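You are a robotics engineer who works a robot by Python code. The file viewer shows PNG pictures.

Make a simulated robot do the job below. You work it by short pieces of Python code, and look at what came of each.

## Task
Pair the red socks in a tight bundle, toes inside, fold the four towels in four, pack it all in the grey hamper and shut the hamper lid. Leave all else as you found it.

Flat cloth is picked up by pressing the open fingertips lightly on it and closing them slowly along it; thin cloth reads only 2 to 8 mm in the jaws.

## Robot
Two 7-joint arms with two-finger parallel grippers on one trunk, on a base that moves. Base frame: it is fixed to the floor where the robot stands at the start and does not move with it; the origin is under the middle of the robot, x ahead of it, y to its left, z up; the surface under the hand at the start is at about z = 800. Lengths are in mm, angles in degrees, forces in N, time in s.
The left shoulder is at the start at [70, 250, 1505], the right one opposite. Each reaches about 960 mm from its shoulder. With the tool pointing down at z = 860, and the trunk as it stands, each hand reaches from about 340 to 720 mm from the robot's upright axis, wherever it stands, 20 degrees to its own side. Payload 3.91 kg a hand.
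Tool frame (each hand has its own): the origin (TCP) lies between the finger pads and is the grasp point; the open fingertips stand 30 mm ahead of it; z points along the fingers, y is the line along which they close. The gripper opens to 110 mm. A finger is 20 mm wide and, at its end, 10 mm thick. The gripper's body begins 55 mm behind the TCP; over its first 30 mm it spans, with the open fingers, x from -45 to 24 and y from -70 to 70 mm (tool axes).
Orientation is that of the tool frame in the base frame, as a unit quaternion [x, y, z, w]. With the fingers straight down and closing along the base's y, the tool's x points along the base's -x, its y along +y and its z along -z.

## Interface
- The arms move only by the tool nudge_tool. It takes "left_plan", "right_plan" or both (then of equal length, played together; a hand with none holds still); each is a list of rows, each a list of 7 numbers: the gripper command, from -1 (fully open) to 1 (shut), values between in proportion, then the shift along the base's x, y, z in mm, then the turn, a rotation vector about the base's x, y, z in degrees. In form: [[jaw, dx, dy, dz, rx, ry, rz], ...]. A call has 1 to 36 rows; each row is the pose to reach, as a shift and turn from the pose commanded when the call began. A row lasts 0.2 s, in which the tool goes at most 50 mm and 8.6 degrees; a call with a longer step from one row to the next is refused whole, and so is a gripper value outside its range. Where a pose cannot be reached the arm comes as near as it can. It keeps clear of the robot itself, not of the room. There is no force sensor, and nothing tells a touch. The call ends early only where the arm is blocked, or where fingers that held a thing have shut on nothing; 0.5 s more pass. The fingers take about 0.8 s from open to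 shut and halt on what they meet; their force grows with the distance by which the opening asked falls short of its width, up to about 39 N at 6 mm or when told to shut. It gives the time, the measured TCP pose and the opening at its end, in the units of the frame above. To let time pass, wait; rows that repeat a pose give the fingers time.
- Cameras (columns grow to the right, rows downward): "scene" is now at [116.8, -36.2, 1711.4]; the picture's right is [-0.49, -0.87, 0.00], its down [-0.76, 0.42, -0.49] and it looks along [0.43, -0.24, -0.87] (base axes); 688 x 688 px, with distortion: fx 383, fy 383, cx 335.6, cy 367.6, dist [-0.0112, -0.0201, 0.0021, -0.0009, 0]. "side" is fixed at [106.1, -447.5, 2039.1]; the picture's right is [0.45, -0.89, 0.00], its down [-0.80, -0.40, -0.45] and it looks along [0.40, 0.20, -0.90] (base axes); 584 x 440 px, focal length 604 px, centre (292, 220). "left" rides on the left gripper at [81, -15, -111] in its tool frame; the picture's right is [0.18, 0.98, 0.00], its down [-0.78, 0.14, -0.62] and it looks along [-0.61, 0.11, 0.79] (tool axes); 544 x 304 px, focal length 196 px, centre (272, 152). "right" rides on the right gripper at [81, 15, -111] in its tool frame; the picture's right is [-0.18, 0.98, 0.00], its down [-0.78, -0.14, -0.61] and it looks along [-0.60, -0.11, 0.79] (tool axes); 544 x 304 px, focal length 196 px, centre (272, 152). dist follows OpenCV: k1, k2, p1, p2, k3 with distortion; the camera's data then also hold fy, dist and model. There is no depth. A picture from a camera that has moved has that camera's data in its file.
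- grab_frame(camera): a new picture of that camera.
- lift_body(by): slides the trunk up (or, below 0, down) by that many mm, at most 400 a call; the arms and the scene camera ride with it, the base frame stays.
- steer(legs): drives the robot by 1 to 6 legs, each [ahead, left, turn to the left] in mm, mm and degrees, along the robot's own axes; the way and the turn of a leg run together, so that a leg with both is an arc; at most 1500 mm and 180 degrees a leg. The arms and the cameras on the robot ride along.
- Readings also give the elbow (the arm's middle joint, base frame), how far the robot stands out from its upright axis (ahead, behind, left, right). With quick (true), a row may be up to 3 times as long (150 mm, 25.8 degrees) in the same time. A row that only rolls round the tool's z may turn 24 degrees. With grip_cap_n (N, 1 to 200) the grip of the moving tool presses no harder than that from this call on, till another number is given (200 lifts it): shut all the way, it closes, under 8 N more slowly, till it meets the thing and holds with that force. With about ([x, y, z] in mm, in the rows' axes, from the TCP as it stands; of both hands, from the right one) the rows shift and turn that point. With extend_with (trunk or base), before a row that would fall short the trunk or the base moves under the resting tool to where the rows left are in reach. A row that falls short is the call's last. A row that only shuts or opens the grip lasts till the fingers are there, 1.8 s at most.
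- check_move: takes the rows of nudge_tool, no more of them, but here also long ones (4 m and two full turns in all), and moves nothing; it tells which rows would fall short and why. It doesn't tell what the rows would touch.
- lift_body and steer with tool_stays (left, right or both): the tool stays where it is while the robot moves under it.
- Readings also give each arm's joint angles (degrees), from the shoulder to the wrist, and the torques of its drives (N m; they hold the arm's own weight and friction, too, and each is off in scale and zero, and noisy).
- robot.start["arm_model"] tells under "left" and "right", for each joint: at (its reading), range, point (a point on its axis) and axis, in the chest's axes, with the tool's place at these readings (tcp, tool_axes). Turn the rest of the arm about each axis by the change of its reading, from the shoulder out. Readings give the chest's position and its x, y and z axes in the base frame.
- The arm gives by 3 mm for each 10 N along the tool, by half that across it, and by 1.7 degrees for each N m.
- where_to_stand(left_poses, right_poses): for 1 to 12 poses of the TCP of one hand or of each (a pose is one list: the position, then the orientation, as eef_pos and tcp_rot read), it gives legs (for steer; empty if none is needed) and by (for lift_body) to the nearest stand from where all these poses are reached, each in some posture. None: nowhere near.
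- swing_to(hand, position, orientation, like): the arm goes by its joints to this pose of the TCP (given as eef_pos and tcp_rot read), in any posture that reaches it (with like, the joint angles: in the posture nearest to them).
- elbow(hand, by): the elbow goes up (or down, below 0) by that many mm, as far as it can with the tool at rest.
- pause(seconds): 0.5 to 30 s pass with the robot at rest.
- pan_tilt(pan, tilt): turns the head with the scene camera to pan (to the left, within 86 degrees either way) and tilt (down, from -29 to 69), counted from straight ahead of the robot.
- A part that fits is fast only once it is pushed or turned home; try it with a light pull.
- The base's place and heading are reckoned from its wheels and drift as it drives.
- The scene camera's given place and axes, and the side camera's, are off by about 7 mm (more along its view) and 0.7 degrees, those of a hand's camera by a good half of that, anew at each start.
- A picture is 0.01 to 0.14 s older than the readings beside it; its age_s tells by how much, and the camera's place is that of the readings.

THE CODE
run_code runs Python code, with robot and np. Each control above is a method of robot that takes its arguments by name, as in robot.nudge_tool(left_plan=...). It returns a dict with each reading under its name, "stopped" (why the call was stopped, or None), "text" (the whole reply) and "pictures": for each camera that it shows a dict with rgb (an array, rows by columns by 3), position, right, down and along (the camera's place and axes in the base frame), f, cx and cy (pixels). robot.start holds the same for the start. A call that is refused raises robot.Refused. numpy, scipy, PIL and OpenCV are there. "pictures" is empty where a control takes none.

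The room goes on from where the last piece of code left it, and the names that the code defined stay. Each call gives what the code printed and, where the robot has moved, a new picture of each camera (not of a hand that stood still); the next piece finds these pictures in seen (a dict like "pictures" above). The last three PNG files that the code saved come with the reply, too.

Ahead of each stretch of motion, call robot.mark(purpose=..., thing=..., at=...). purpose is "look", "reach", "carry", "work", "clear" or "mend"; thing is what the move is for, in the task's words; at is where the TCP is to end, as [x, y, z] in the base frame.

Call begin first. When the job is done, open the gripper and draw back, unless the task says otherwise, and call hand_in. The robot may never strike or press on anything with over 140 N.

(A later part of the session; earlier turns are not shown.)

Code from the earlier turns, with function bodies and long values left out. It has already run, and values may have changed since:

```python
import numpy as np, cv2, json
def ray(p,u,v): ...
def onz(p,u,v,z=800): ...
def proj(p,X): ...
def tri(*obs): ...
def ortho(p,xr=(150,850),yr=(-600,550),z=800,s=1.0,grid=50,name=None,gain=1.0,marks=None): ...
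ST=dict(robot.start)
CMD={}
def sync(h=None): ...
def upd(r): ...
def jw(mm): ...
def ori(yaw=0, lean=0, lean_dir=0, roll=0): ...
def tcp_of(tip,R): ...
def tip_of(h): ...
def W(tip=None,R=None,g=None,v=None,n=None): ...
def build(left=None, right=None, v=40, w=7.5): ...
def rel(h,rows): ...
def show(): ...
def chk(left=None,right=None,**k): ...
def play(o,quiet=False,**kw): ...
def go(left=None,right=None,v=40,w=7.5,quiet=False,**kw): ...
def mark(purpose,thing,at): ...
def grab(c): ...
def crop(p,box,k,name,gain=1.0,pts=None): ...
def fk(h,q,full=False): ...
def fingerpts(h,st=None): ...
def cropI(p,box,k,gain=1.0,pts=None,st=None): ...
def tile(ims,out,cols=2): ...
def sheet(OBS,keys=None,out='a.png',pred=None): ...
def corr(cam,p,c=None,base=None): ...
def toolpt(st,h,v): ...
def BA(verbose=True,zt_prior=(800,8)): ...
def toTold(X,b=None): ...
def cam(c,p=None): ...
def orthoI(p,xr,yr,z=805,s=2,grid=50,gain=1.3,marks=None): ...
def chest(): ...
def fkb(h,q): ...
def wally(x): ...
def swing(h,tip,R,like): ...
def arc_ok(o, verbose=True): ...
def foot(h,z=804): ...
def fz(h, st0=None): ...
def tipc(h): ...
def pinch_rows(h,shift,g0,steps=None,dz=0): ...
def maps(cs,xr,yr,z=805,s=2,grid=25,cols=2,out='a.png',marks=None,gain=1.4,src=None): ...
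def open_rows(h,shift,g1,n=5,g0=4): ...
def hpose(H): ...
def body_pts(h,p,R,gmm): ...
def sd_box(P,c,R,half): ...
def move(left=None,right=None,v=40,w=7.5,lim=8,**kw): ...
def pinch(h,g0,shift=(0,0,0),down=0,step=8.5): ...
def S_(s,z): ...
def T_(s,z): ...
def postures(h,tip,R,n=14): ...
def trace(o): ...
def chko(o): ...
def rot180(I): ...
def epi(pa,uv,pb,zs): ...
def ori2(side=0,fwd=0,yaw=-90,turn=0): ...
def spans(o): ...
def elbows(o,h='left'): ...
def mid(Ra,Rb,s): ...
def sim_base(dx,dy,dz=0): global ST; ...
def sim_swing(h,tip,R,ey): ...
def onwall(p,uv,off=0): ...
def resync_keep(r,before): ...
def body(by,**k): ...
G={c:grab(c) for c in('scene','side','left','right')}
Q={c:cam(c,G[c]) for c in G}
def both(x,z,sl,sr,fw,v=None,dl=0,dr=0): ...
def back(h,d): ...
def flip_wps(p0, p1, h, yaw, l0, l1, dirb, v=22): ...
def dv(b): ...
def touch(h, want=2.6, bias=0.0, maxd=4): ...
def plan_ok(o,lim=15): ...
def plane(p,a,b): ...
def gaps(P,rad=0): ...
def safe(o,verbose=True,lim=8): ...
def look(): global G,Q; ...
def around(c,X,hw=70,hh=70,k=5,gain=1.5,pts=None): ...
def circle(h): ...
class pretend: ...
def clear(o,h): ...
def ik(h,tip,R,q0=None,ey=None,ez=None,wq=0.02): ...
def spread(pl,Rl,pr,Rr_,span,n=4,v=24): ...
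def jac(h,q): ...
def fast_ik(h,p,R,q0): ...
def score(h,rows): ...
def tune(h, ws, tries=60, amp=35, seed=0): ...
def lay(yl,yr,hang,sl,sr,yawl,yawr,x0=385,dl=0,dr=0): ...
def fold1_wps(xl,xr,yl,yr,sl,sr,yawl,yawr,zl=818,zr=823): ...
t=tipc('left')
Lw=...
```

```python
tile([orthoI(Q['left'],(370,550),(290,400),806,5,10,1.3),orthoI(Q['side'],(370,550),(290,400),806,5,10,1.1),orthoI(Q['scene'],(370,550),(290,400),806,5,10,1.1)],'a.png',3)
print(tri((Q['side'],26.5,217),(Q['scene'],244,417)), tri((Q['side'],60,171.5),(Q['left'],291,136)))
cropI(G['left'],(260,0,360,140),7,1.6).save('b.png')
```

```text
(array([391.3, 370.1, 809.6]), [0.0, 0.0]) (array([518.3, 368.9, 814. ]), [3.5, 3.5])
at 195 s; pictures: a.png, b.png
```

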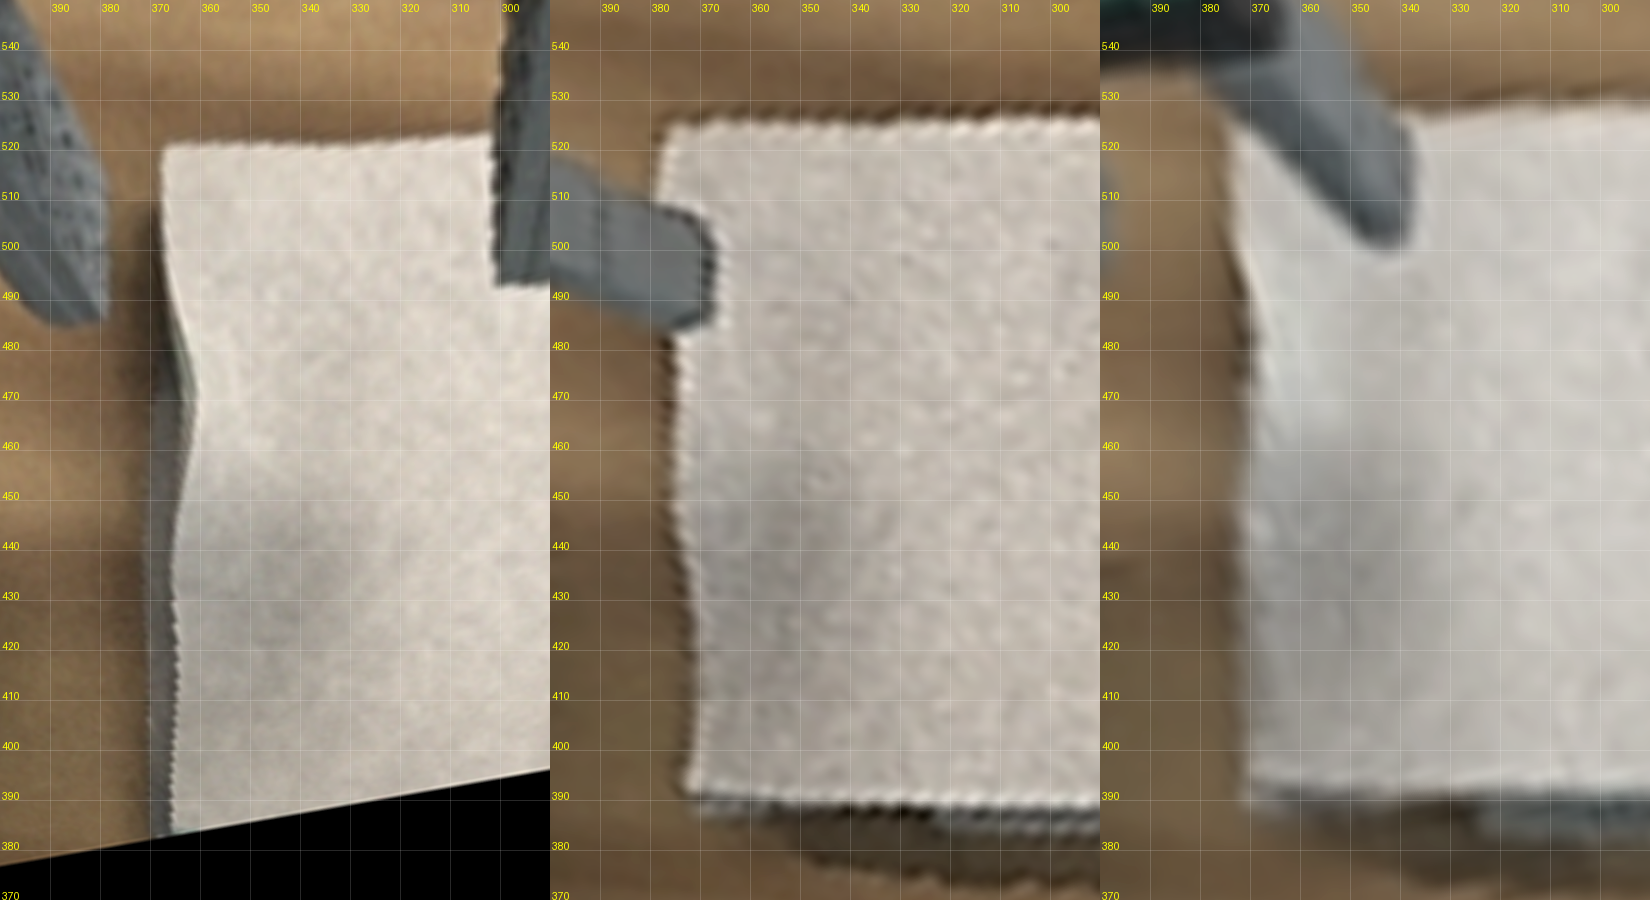

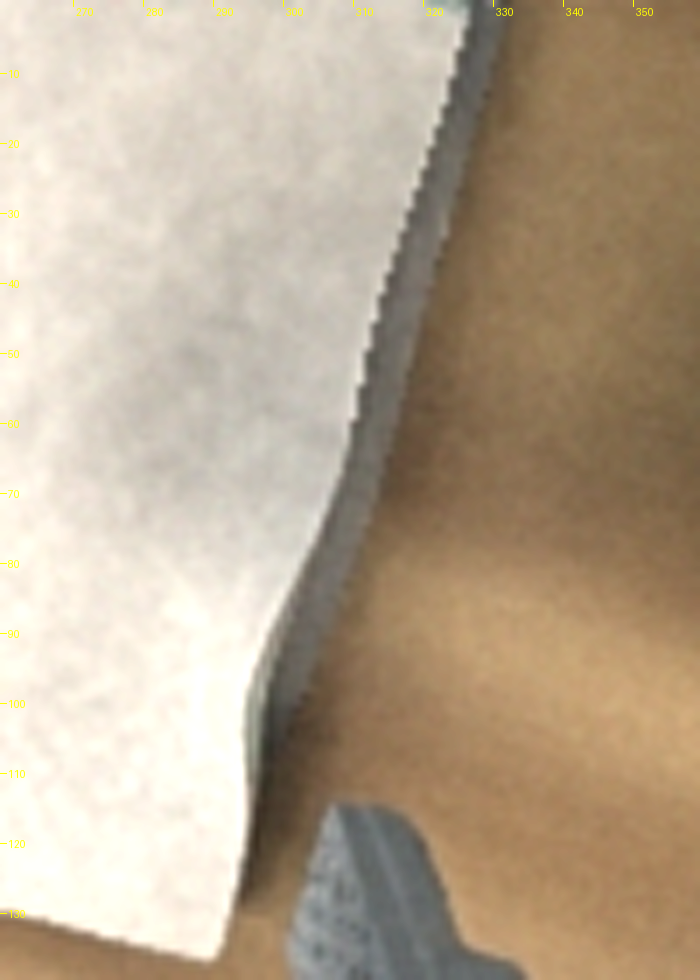

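```python
Rp=ori(0,9,-90)
mark('mend','white towel',tcp_of([452,356,801],Rp))
move(left=[W([453,356,825],Rp,g=44,v=24),W([452,356,801],v=11)])
d,e=touch('left'); print(d,e)
rows=pinch('left',44,(0,-14,-2),max(d,0.5),step=7.5); play({'left':rows})
move(left=[W(tipc('left')+[0,-12,36],ori(0,14,-90),v=18)])
look(); tile([cropI(G['left'],(130,0,430,200),3,1.2),orthoI(Q['scene'],(350,560),(160,400),812,3,25,1.0),around('side',[455,282,810],60,45,6.5,1.0),around('scene',[455,282,810],55,42,7,1.0)],'a.png')
```

```text
left 5 rows; elbow end [ 104.3  438.6 1137. ] y range 439.0 452.0 ik err 0.0 q4 60.0 69.0 q6 -80.0 q7 7.0 10.0 {}
rows 5 t 196.1 wall 1
left tip [452.9 356.6 801.7] err [1.1 0.7 0.7] w 43.7 elb [103.0, 442.1, 1138.1] q [22.9, 17.7, -32.2, 60.8, 37.1, -73.0, 7.1]
right tip [ 490.4 -123.5 1020.9] err [0.4 1.5 0.9] w 40.0 elb [74.0, -164.0, 1089.0] q [4.5, -2.6, 4.7, 111.1, 2.7, -96.1, -21.7]
1.9306502178542133 0.6693497821457868
rows 7 t 197.7 wall 2
left tip [453.5 344.3 800.5] err [1.5 2.3 3.4] w 6.8 elb [104.0, 434.9, 1135.8] q [22.7, 16.8, -32.7, 61.0, 35.8, -72.7, 8.4]
right tip [ 490.4 -123.2 1020.8] err [0.4 1.8 0.8] w 40.0 elb [74.0, -164.0, 1089.0] q [4.6, -2.6, 4.7, 111.0, 2.7, -96.1, -21.7]
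left 3 rows; elbow end [  97.5  443.  1135.9] y range 437.0 443.0 ik err 0.0 q4 62.0 66.0 q6 -77.0 q7 8.0 8.0 {}
rows 3 t 198.9 wall 2
left tip [452.3 330.7 832.9] err [ 0.3  0.7 -0.2] w 4.7 elb [94.0, 443.9, 1135.0] q [21.5, 18.2, -30.4, 67.2, 40.3, -76.7, 8.3]
right tip [ 490.6 -123.5 1020.8] err [0.6 1.6 0.8] w 40.0 elb [74.0, -164.0, 1089.0] q [4.6, -2.6, 4.7, 111.1, 2.7, -96.1, -21.7]
at 199 s; pictures: scene, left, side, a.png
```

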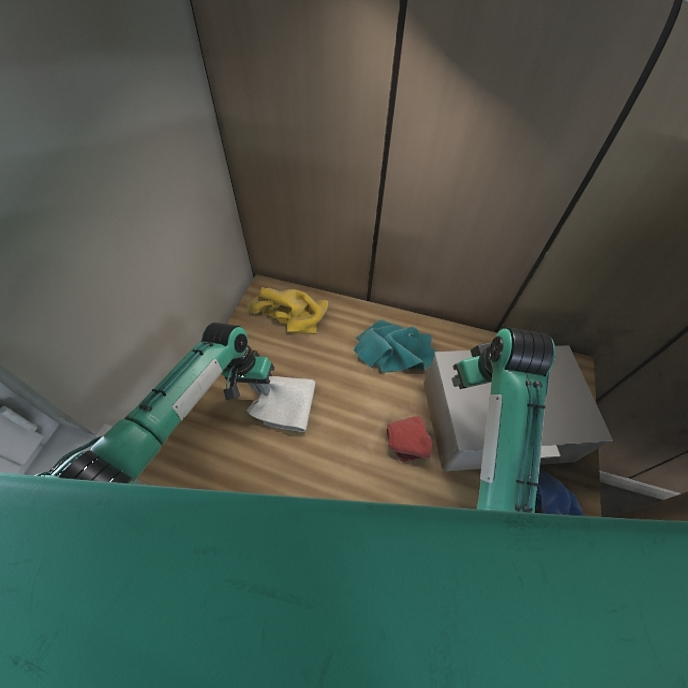

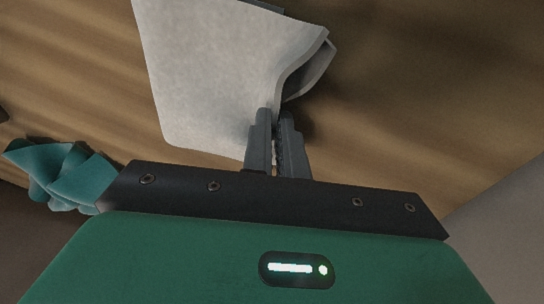

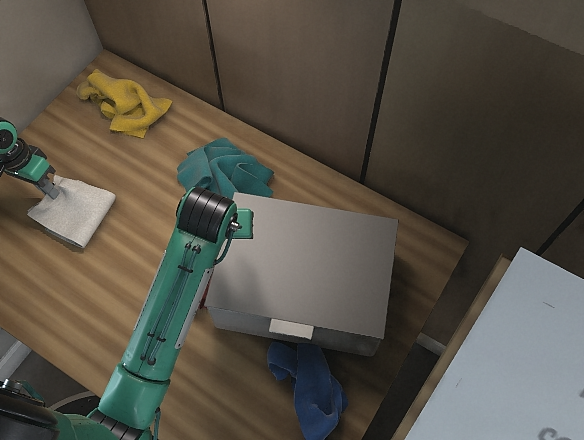

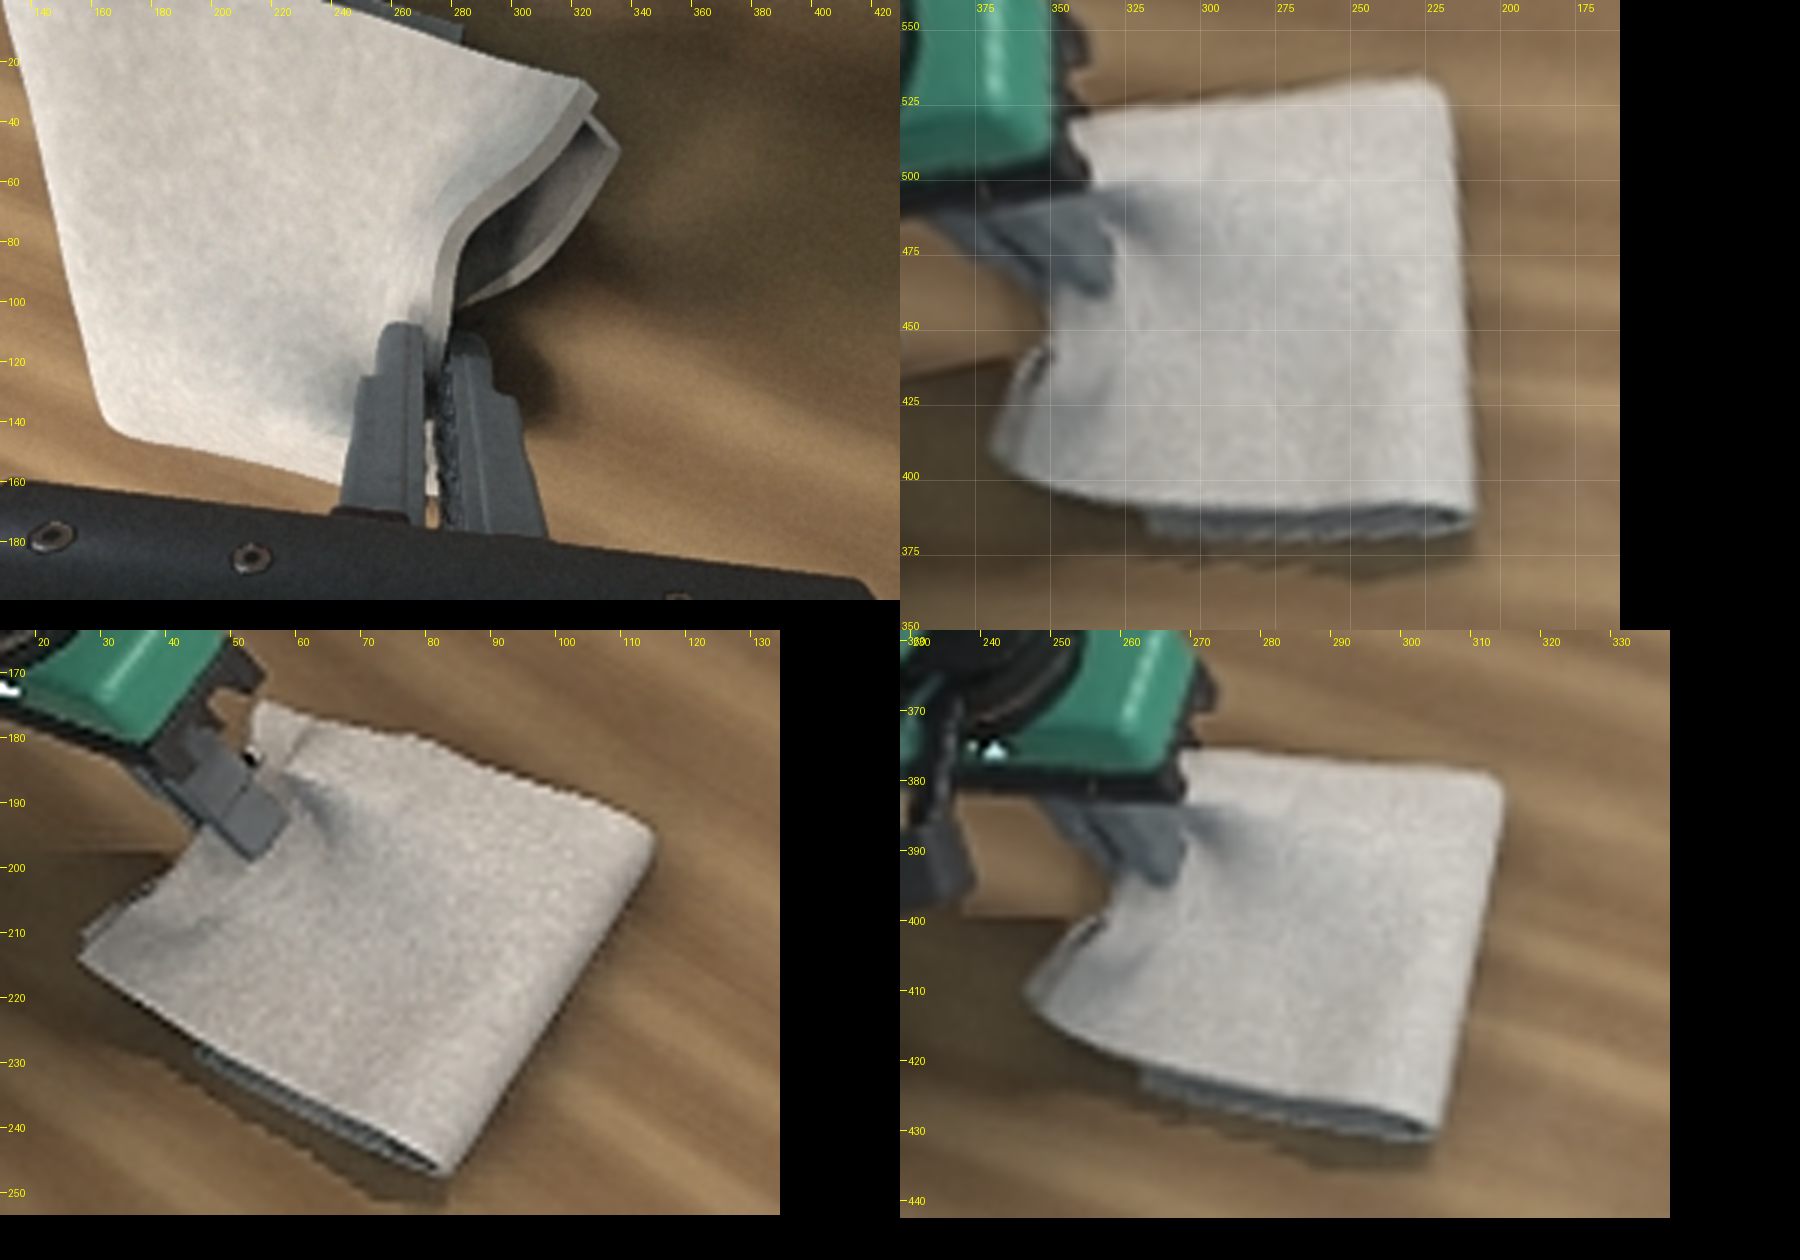

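```python
x=453
Lw=[W([x,305,872],ori(0,14,-90),v=22),W([x,262,897],ori(0,14,-90),v=22),W([x,240,885],ori(0,20,-90),v=16),W([x,266,850],ori(0,32,-90),v=18),W([x,286,818],ori(0,40,-90),v=14)]
mark('mend','white towel',tcp_of(Lw[-1]['tip'],Lw[-1]['R'])); move(left=Lw)
look(); tile([cropI(G['left'],(130,0,430,200),3,1.2),orthoI(Q['scene'],(350,560),(140,380),812,3,25,1.0),around('side',[455,262,810],60,45,6.5,1.0),around('scene',[455,262,810],55,42,7,1.0)],'a.png')
```

```text
left 12 rows; elbow end [ 112.7  415.1 1132.5] y range 415.0 445.0 ik err 0.0 q4 50.0 78.0 q6 -85.0 q7 -14.0 18.0 {'hand-table': (32, 11)}
rows 12 t 201.9 wall 4
left tip [453.6 286.2 817.8] err [ 0.6  0.1 -0.2] w 4.7 elb [108.9, 416.0, 1131.9] q [22.5, 13.4, -20.6, 51.4, 62.3, -75.0, -13.2]
right tip [ 490.4 -123.4 1020.8] err [0.4 1.6 0.8] w 40.0 elb [74.0, -164.0, 1089.0] q [4.5, -2.6, 4.7, 111.1, 2.7, -96.1, -21.7]
at 202 s; pictures: scene, left, side, a.png
```

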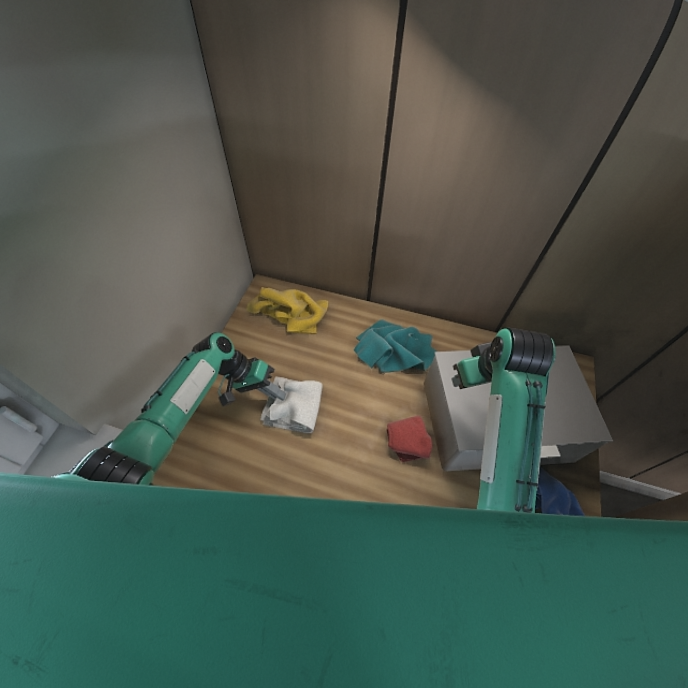

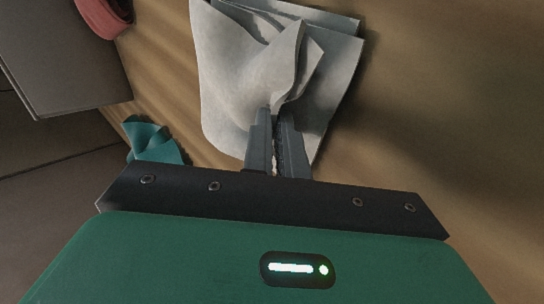

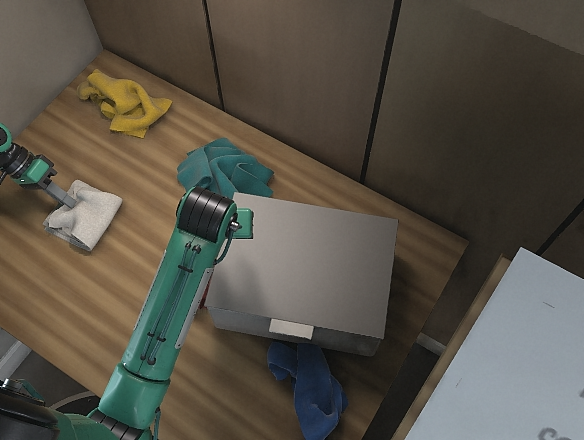

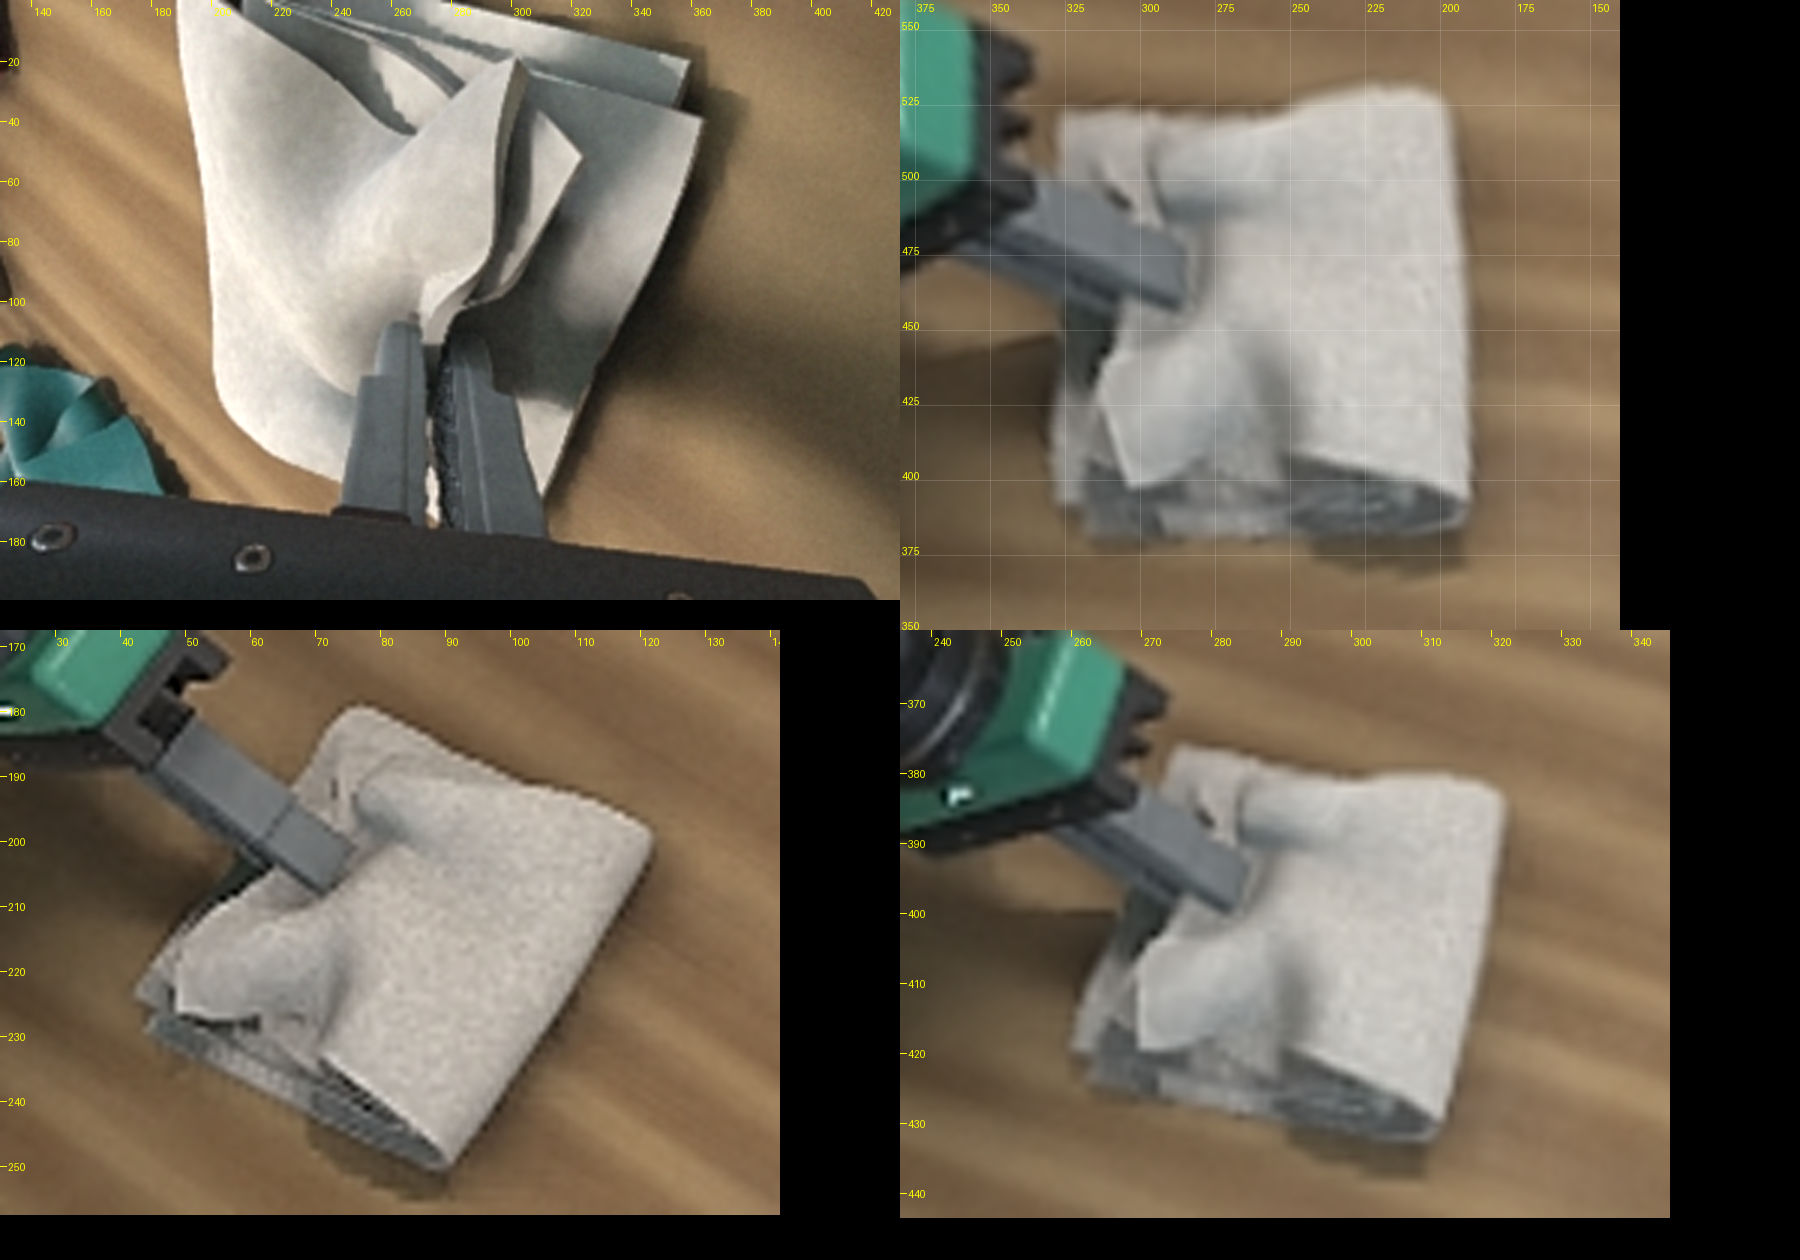

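```python
def letgo(h,g,d=40,up=0,Rend=None):
    # open with the lower finger staying put, then draw back along the tool
    R=CMD[h][1] if Rend is None else Rend; y=R.apply([0,1,0]); y=y if y[2]>0 else -y
    return lambda t,w0:[W(t+y*(g-w0)/2,g=g,n=2),W(t+y*(g-w0)/2-d*R.apply([0,0,1])+[0,0,up],v=20)]
t=np.array([453,302,818.])
Lw=[W([453,296,824],v=8),W(t,v=8)]+letgo('left',30,40)(t,5)+[W([462,325,885],ori(0,18,-90),g=50,v=25)]
mark('mend','white towel',tcp_of(Lw[-1]['tip'],Lw[-1]['R'])); move(left=Lw)
look(); tile([cropI(G['left'],(100,0,400,200),3,1.2),orthoI(Q['scene'],(350,560),(140,380),812,3,25,1.0),around('side',[455,262,810],60,45,6.5,1.0),around('scene',[455,262,810],55,42,7,1.0)],'a.png')
```

```text
left 10 rows; elbow end [  99.2  452.5 1140. ] y range 421.0 453.0 ik err 0.0 q4 49.0 72.0 q6 -83.0 q7 -15.0 9.0 {'hand-table': (32, 2), 'arm-wall': (40, 6)}
rows 10 t 204.2 wall 3
left tip [462.9 325.6 885.5] err [0.8 0.5 0.6] w 50.2 elb [96.0, 455.1, 1141.1] q [22.2, 19.6, -28.0, 73.4, 44.5, -82.4, 9.7]
right tip [ 490.8 -123.6 1020.6] err [0.8 1.5 0.6] w 40.0 elb [74.0, -164.0, 1089.0] q [4.6, -2.6, 4.7, 111.1, 2.7, -96.1, -21.7]
at 204 s; pictures: scene, left, side, a.png
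```

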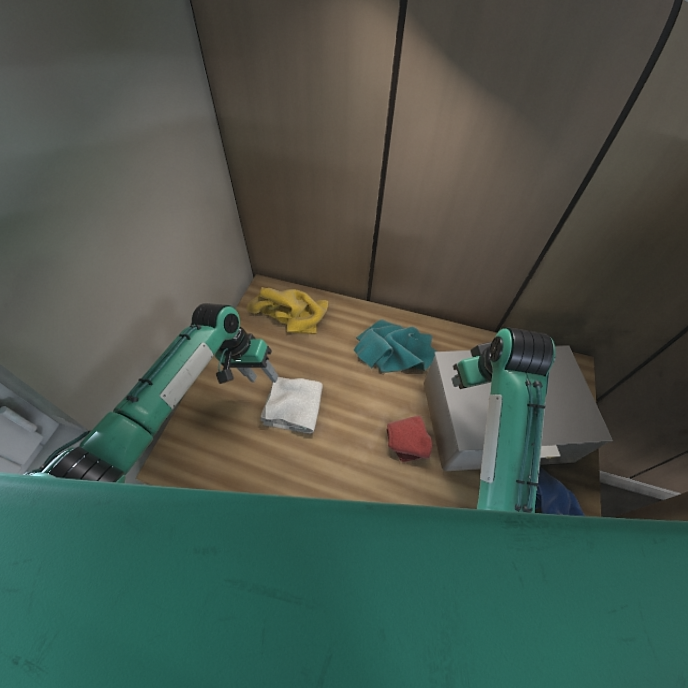

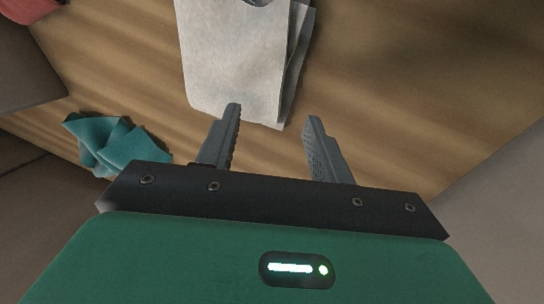

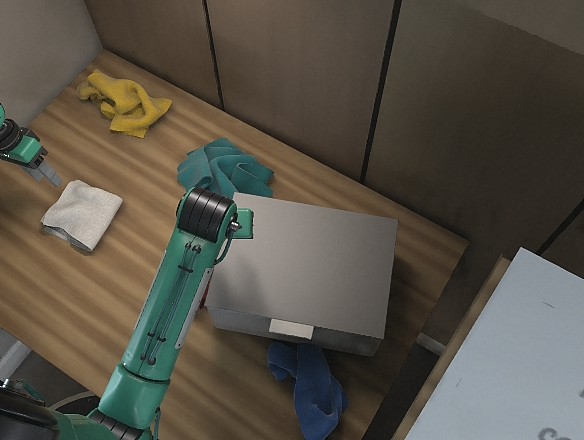

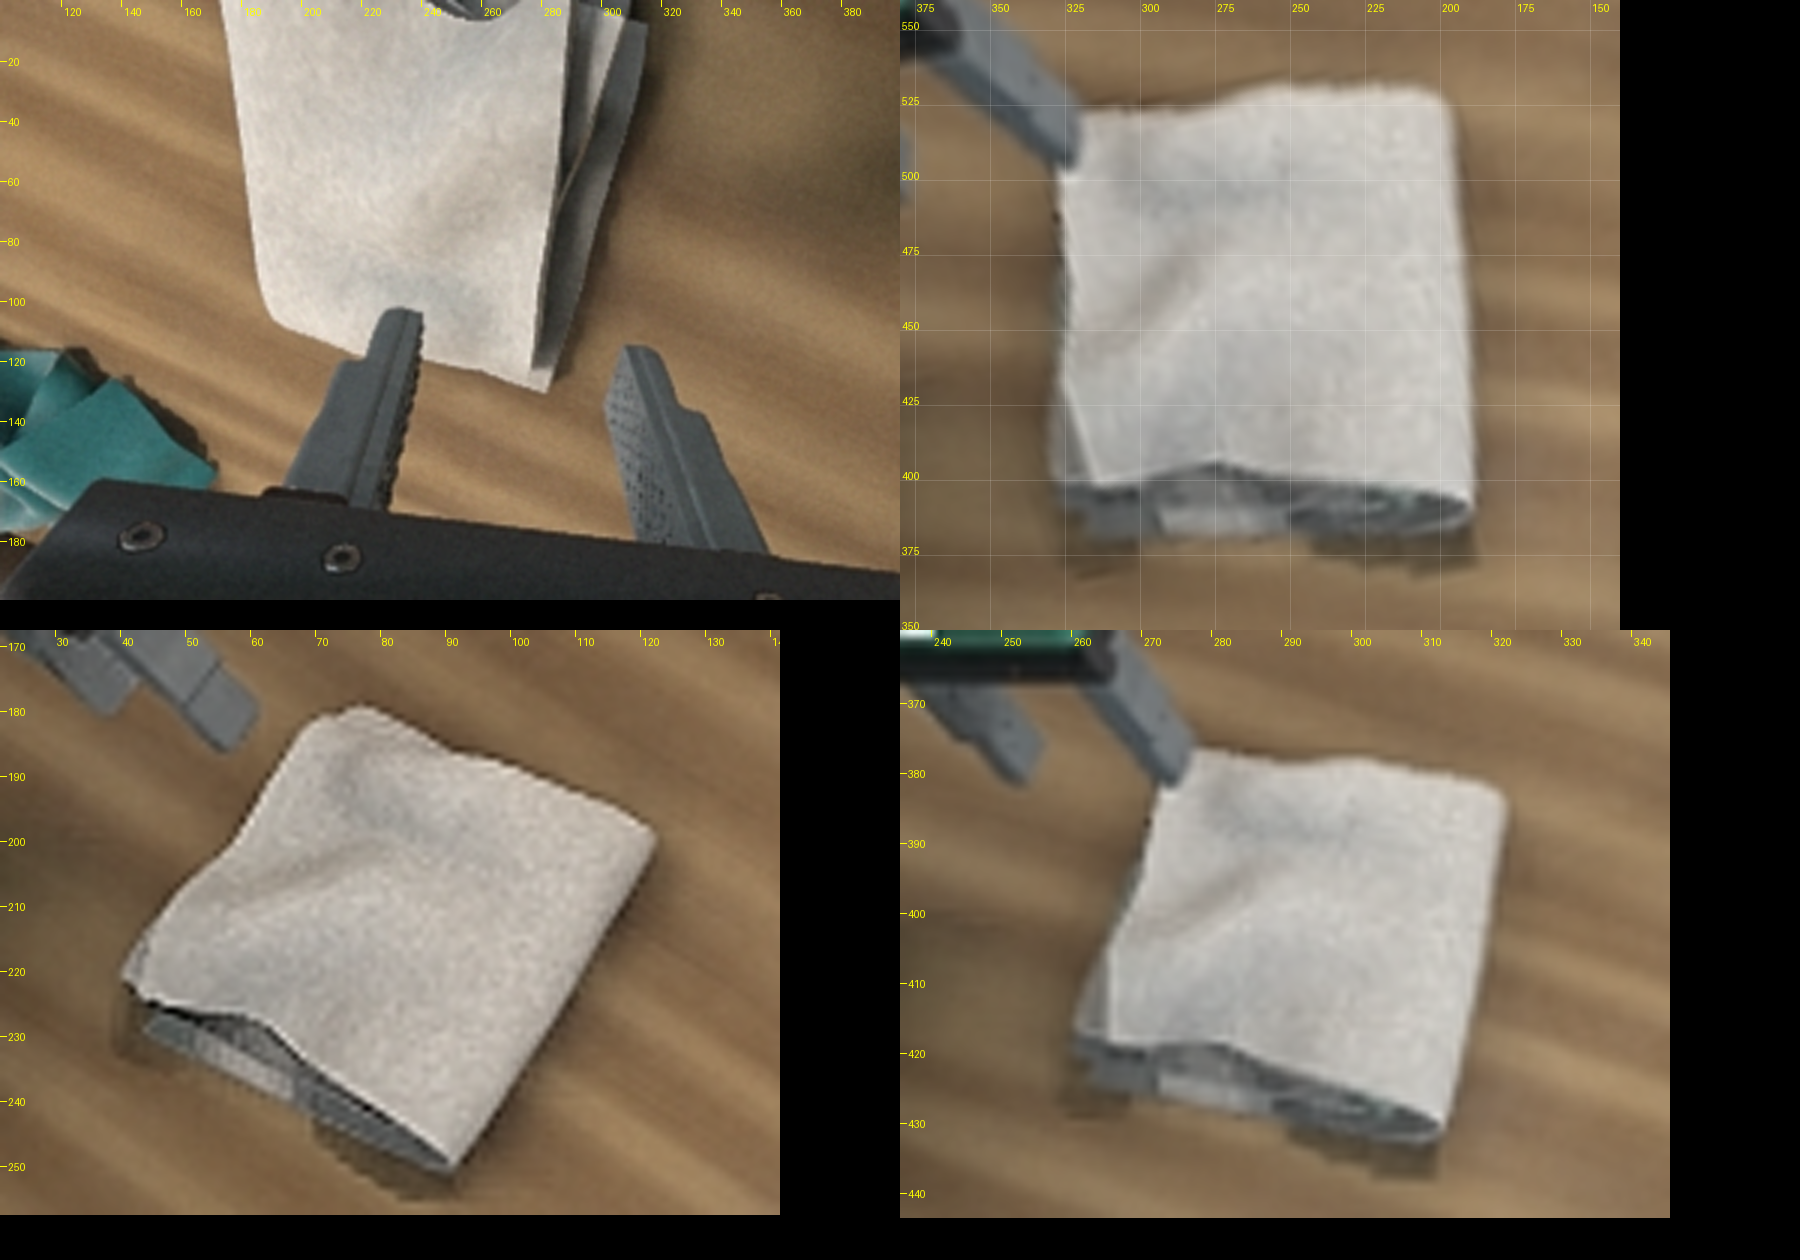

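```python
R0=ori(0,0,0)
Lw=[W([432,268,850],R0,g=76,v=28),W([428,258,806.5],v=14)]
Rt=ori(-65,16,25)
Rw=[W([530,-10,1005],ori(-25,18,22),v=35),W([590,68,900],Rt,g=38,v=30)]
o=build(Lw,Rw); plan_ok(o,8)
o2=build(right=Rw+[W([619,82,805])]); plan_ok(o2,8)
o3=build(left=Lw+[W([245,205,806.5],v=25)]); plan_ok(o3,8)
```

```text
left 13 rows; elbow end [  97.9  396.9 1121.4] y range 397.0 449.0 ik err 0.0 q4 68.0 77.0 q6 -84.0 q7 12.0 25.0 {}
right 13 rows; elbow end [ 182.6  -69.4 1136.6] y range -138.0 -69.0 ik err 0.0 q4 65.0 109.0 q6 -96.0 q7 -16.0 82.0 {}
check: every row is in reach
right 15 rows; elbow end [ 255.3  -65.9 1181. ] y range -137.0 -66.0 ik err 0.0 q4 30.0 109.0 q6 -96.0 q7 -16.0 85.0 {}
check: every row is in reach
left 14 rows; elbow end [ -47.4  420.3 1100.3] y range 396.0 440.0 ik err 0.0 q4 68.0 94.0 q6 -84.0 q7 16.0 37.0 {}
check: every row is in reach
at 204 s; pictures: scene, side
```

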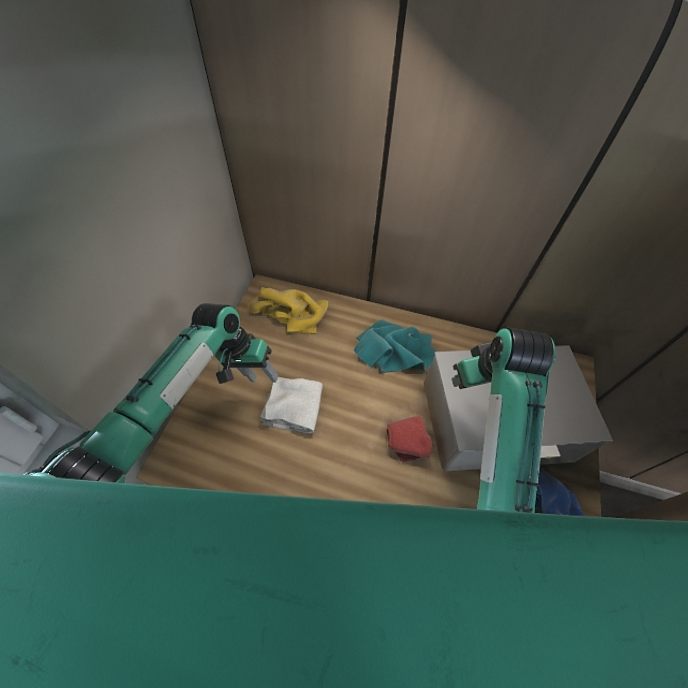

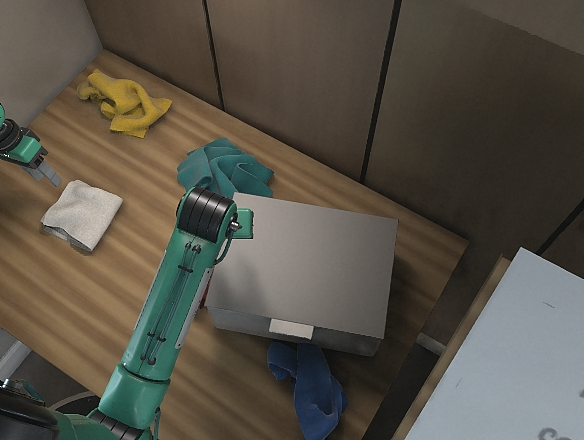

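```python
mark('reach','white towel',tcp_of(Lw[-1]['tip'],R0)); move(left=Lw); print(touch('left'))
```

```text
left 6 rows; elbow end [  97.7  396.5 1121.2] y range 396.0 440.0 ik err 0.0 q4 68.0 76.0 q6 -84.0 q7 16.0 25.0 {}
rows 6 t 205.9 wall 2
left tip [429.3 256.2 811.9] err [ 1.2 -1.6  5.4] w 76.3 elb [95.9, 398.0, 1122.1] q [20.4, 11.8, -40.4, 69.4, 22.7, -78.6, 24.0]
right tip [ 489.8 -124.1 1020.9] err [-0.2  0.9  0.9] w 40.0 elb [74.0, -164.0, 1089.0] q [4.6, -2.6, 4.7, 110.9, 2.7, -96.0, -21.7]
(-2.7999999999998635, np.float64(5.399999999999864))
at 206 s; pictures: scene, left, side
```

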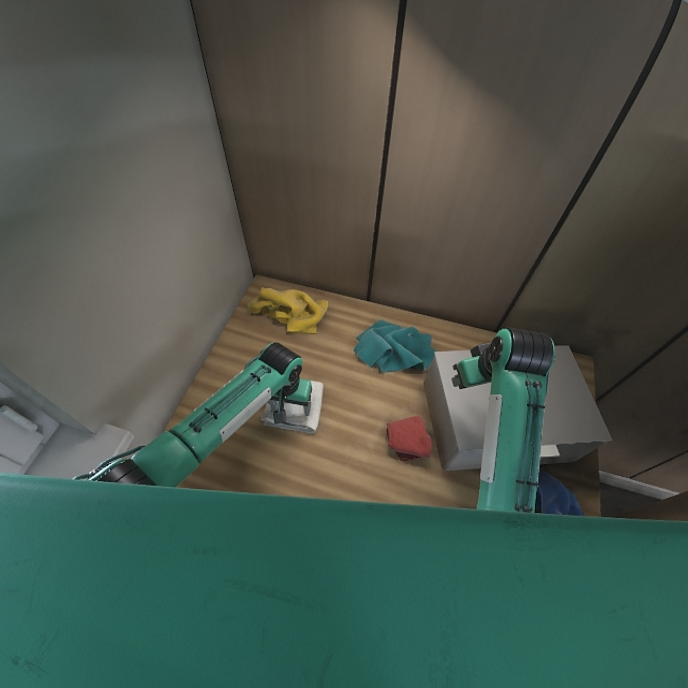

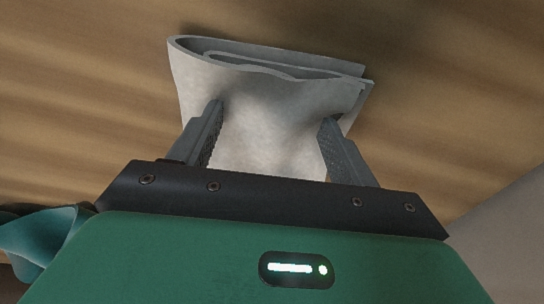

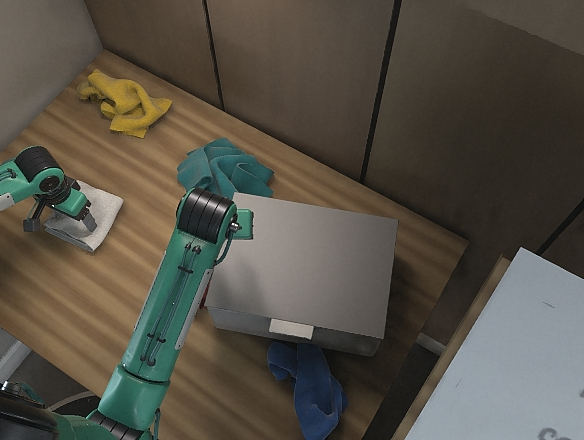

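```python
Lw=[W([415,253,810.5],v=10),W([330,228,810],v=26),W([245,205,809.5],v=22)]
mark('carry','white towel',tcp_of(Lw[-1]['tip'],R0)); move(left=Lw); print(touch('left'))
```

```text
left 9 rows; elbow end [ -47.9  420.4 1101.1] y range 398.0 420.0 ik err 0.0 q4 70.0 95.0 q6 -82.0 q7 25.0 37.0 {}
rows 9 t 208.0 wall 3
left tip [247.1 204.8 812.3] err [ 1.9 -0.3  2.8] w 76.0 elb [-48.0, 422.0, 1102.0] q [-0.2, 18.5, -45.7, 95.6, 12.4, -81.9, 37.7]
right tip [ 490.3 -123.7 1021.3] err [0.3 1.3 1.3] w 40.0 elb [75.1, -163.9, 1090.0] q [4.6, -2.6, 4.7, 110.8, 2.7, -95.9, -21.7]
(-0.19999999999995444, np.float64(2.7999999999999545))
at 208 s; pictures: scene, left, side
```

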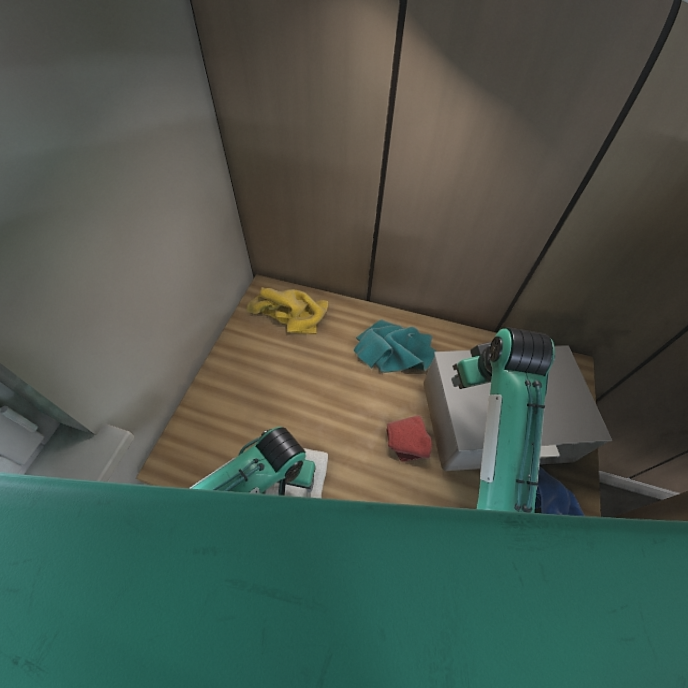

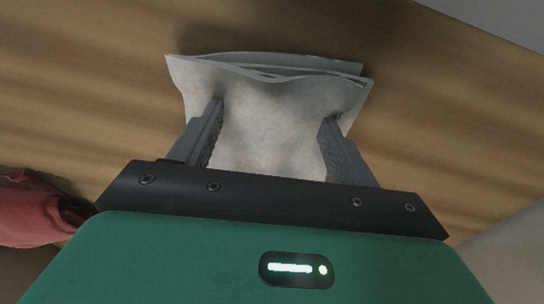

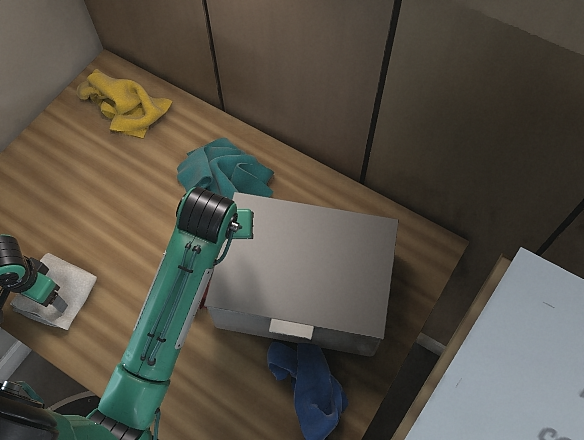

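```python
Lw=[W([250,208,850],v=22),W([330,275,930],ori(-10,18,-20),g=40,v=35),W([360,300,960],ori(-15,28,-25),v=30)]
Rt=ori(-65,16,25)
Rw=[W([500,-90,1018],ori(8,20,20)),W([540,0,1000],ori(-30,18,22),v=35),W([596,70,875],Rt,g=38,v=30)]
o=build(Lw,Rw)
if plan_ok(o,8):
    mark('reach','teal towel',tcp_of([619,82,805],Rt)); play(o)
    look(); tile([cropI(G['right'],(150,10,420,200),3.5,1.5),orthoI(Q['right'],(570,700),(20,160),808,5,10,1.5,foot('right')),around('side',[620,80,810],45,35,8,1.5),orthoI(Q['side'],(170,370),(100,310),812,3,25,1.1)],'a.png')
```

```text
left 13 rows; elbow end [ -47.   541.1 1159.4] y range 425.0 541.0 ik err 0.0 q4 98.0 113.0 q6 -87.0 q7 20.0 38.0 {'arm-wall': (6, 12), 'upper-wall': (-4, 12), 'elbow-wall': (-19, 12)}
right 13 rows; elbow end [ 192.8  -68.7 1143.6] y range -140.0 -69.0 ik err 0.0 q4 58.0 109.0 q6 -95.0 q7 -16.0 82.0 {}
NOT SAFE
at 208 s; pictures: none, as the robot has not moved
```

```python
circle('left')
for Rm in (ori(0,0,0),ori(20,20,0),ori(30,30,-10),ori(10,30,20)):
    o=build([W([250,208,850],v=22),W([340,270,930],Rm,g=40,v=35)]); safe(o)
```

```text
left elbow [ -49.5  423.1 1102.1] lowest [-102.3  329.5 1090. ]
left 6 rows; elbow end [  21.5  456.8 1120.1] y range 426.0 457.0 ik err 0.0 q4 98.0 104.0 q6 -97.0 q7 32.0 38.0 {}
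left 6 rows; elbow end [ -58.2  449.7 1111.2] y range 426.0 450.0 ik err 0.0 q4 98.0 111.0 q6 -88.0 q7 38.0 50.0 {}
left 8 rows; elbow end [-105.8  441.7 1112.7] y range 426.0 445.0 ik err 0.0 q4 98.0 113.0 q6 -88.0 q7 38.0 57.0 {}
left 7 rows; elbow end [ -57.1  458.1 1114.4] y range 426.0 458.0 ik err 0.0 q4 98.0 111.0 q6 -87.0 q7 38.0 50.0 {}
at 208 s; pictures: none, as the robot has not moved
```

```python
Lw=[W([250,208,850],v=22),W([320,260,915],ori(12,14,0),g=40,v=35),W([360,280,945],ori(20,22,0),v=30)]
o=build(Lw,Rw)
if plan_ok(o,8):
    mark('reach','teal towel',tcp_of([619,82,805],Rt)); play(o)
    e,lo=circle('left'); r=upd(robot.elbow(hand='left',by=float(lo[2]-e[2]+1))); print(r['stopped'],ST['left_elbow'])
    look(); tile([cropI(G['right'],(150,10,420,200),3.5,1.5),orthoI(Q['right'],(570,700),(20,160),808,5,10,1.5,foot('right')),around('side',[620,80,810],45,35,8,1.5),orthoI(Q['side'],(170,370),(100,310),812,3,25,1.1)],'a.png')
```

```text
left 13 rows; elbow end [ -47.4  454.1 1112.7] y range 425.0 457.0 ik err 0.0 q4 98.0 111.0 q6 -88.0 q7 38.0 49.0 {}
right 13 rows; elbow end [ 192.8  -68.7 1143.6] y range -140.0 -69.0 ik err 0.0 q4 58.0 109.0 q6 -95.0 q7 -16.0 82.0 {}
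check: every row is in reach
rows 13 t 212.2 wall 2
left tip [360.5 280.7 944.9] err [ 0.4  0.7 -0.1] w 40.0 elb [-46.9, 458.0, 1115.0] q [0.2, 23.4, -32.8, 112.0, 8.6, -79.3, 50.4]
right tip [596.8  70.3 875.5] err [0.8 0.4 0.5] w 36.9 elb [197.0, -90.1, 1136.9] q [24.9, -9.9, -9.4, 59.3, -3.9, -69.4, 85.7]
left elbow [ -48.3  460.1 1113.8] lowest [ -89.3  314.8 1087.3]
None [-77.9, 373.9, 1093.1]
at 213 s; pictures: scene, right, left, side, a.png
```

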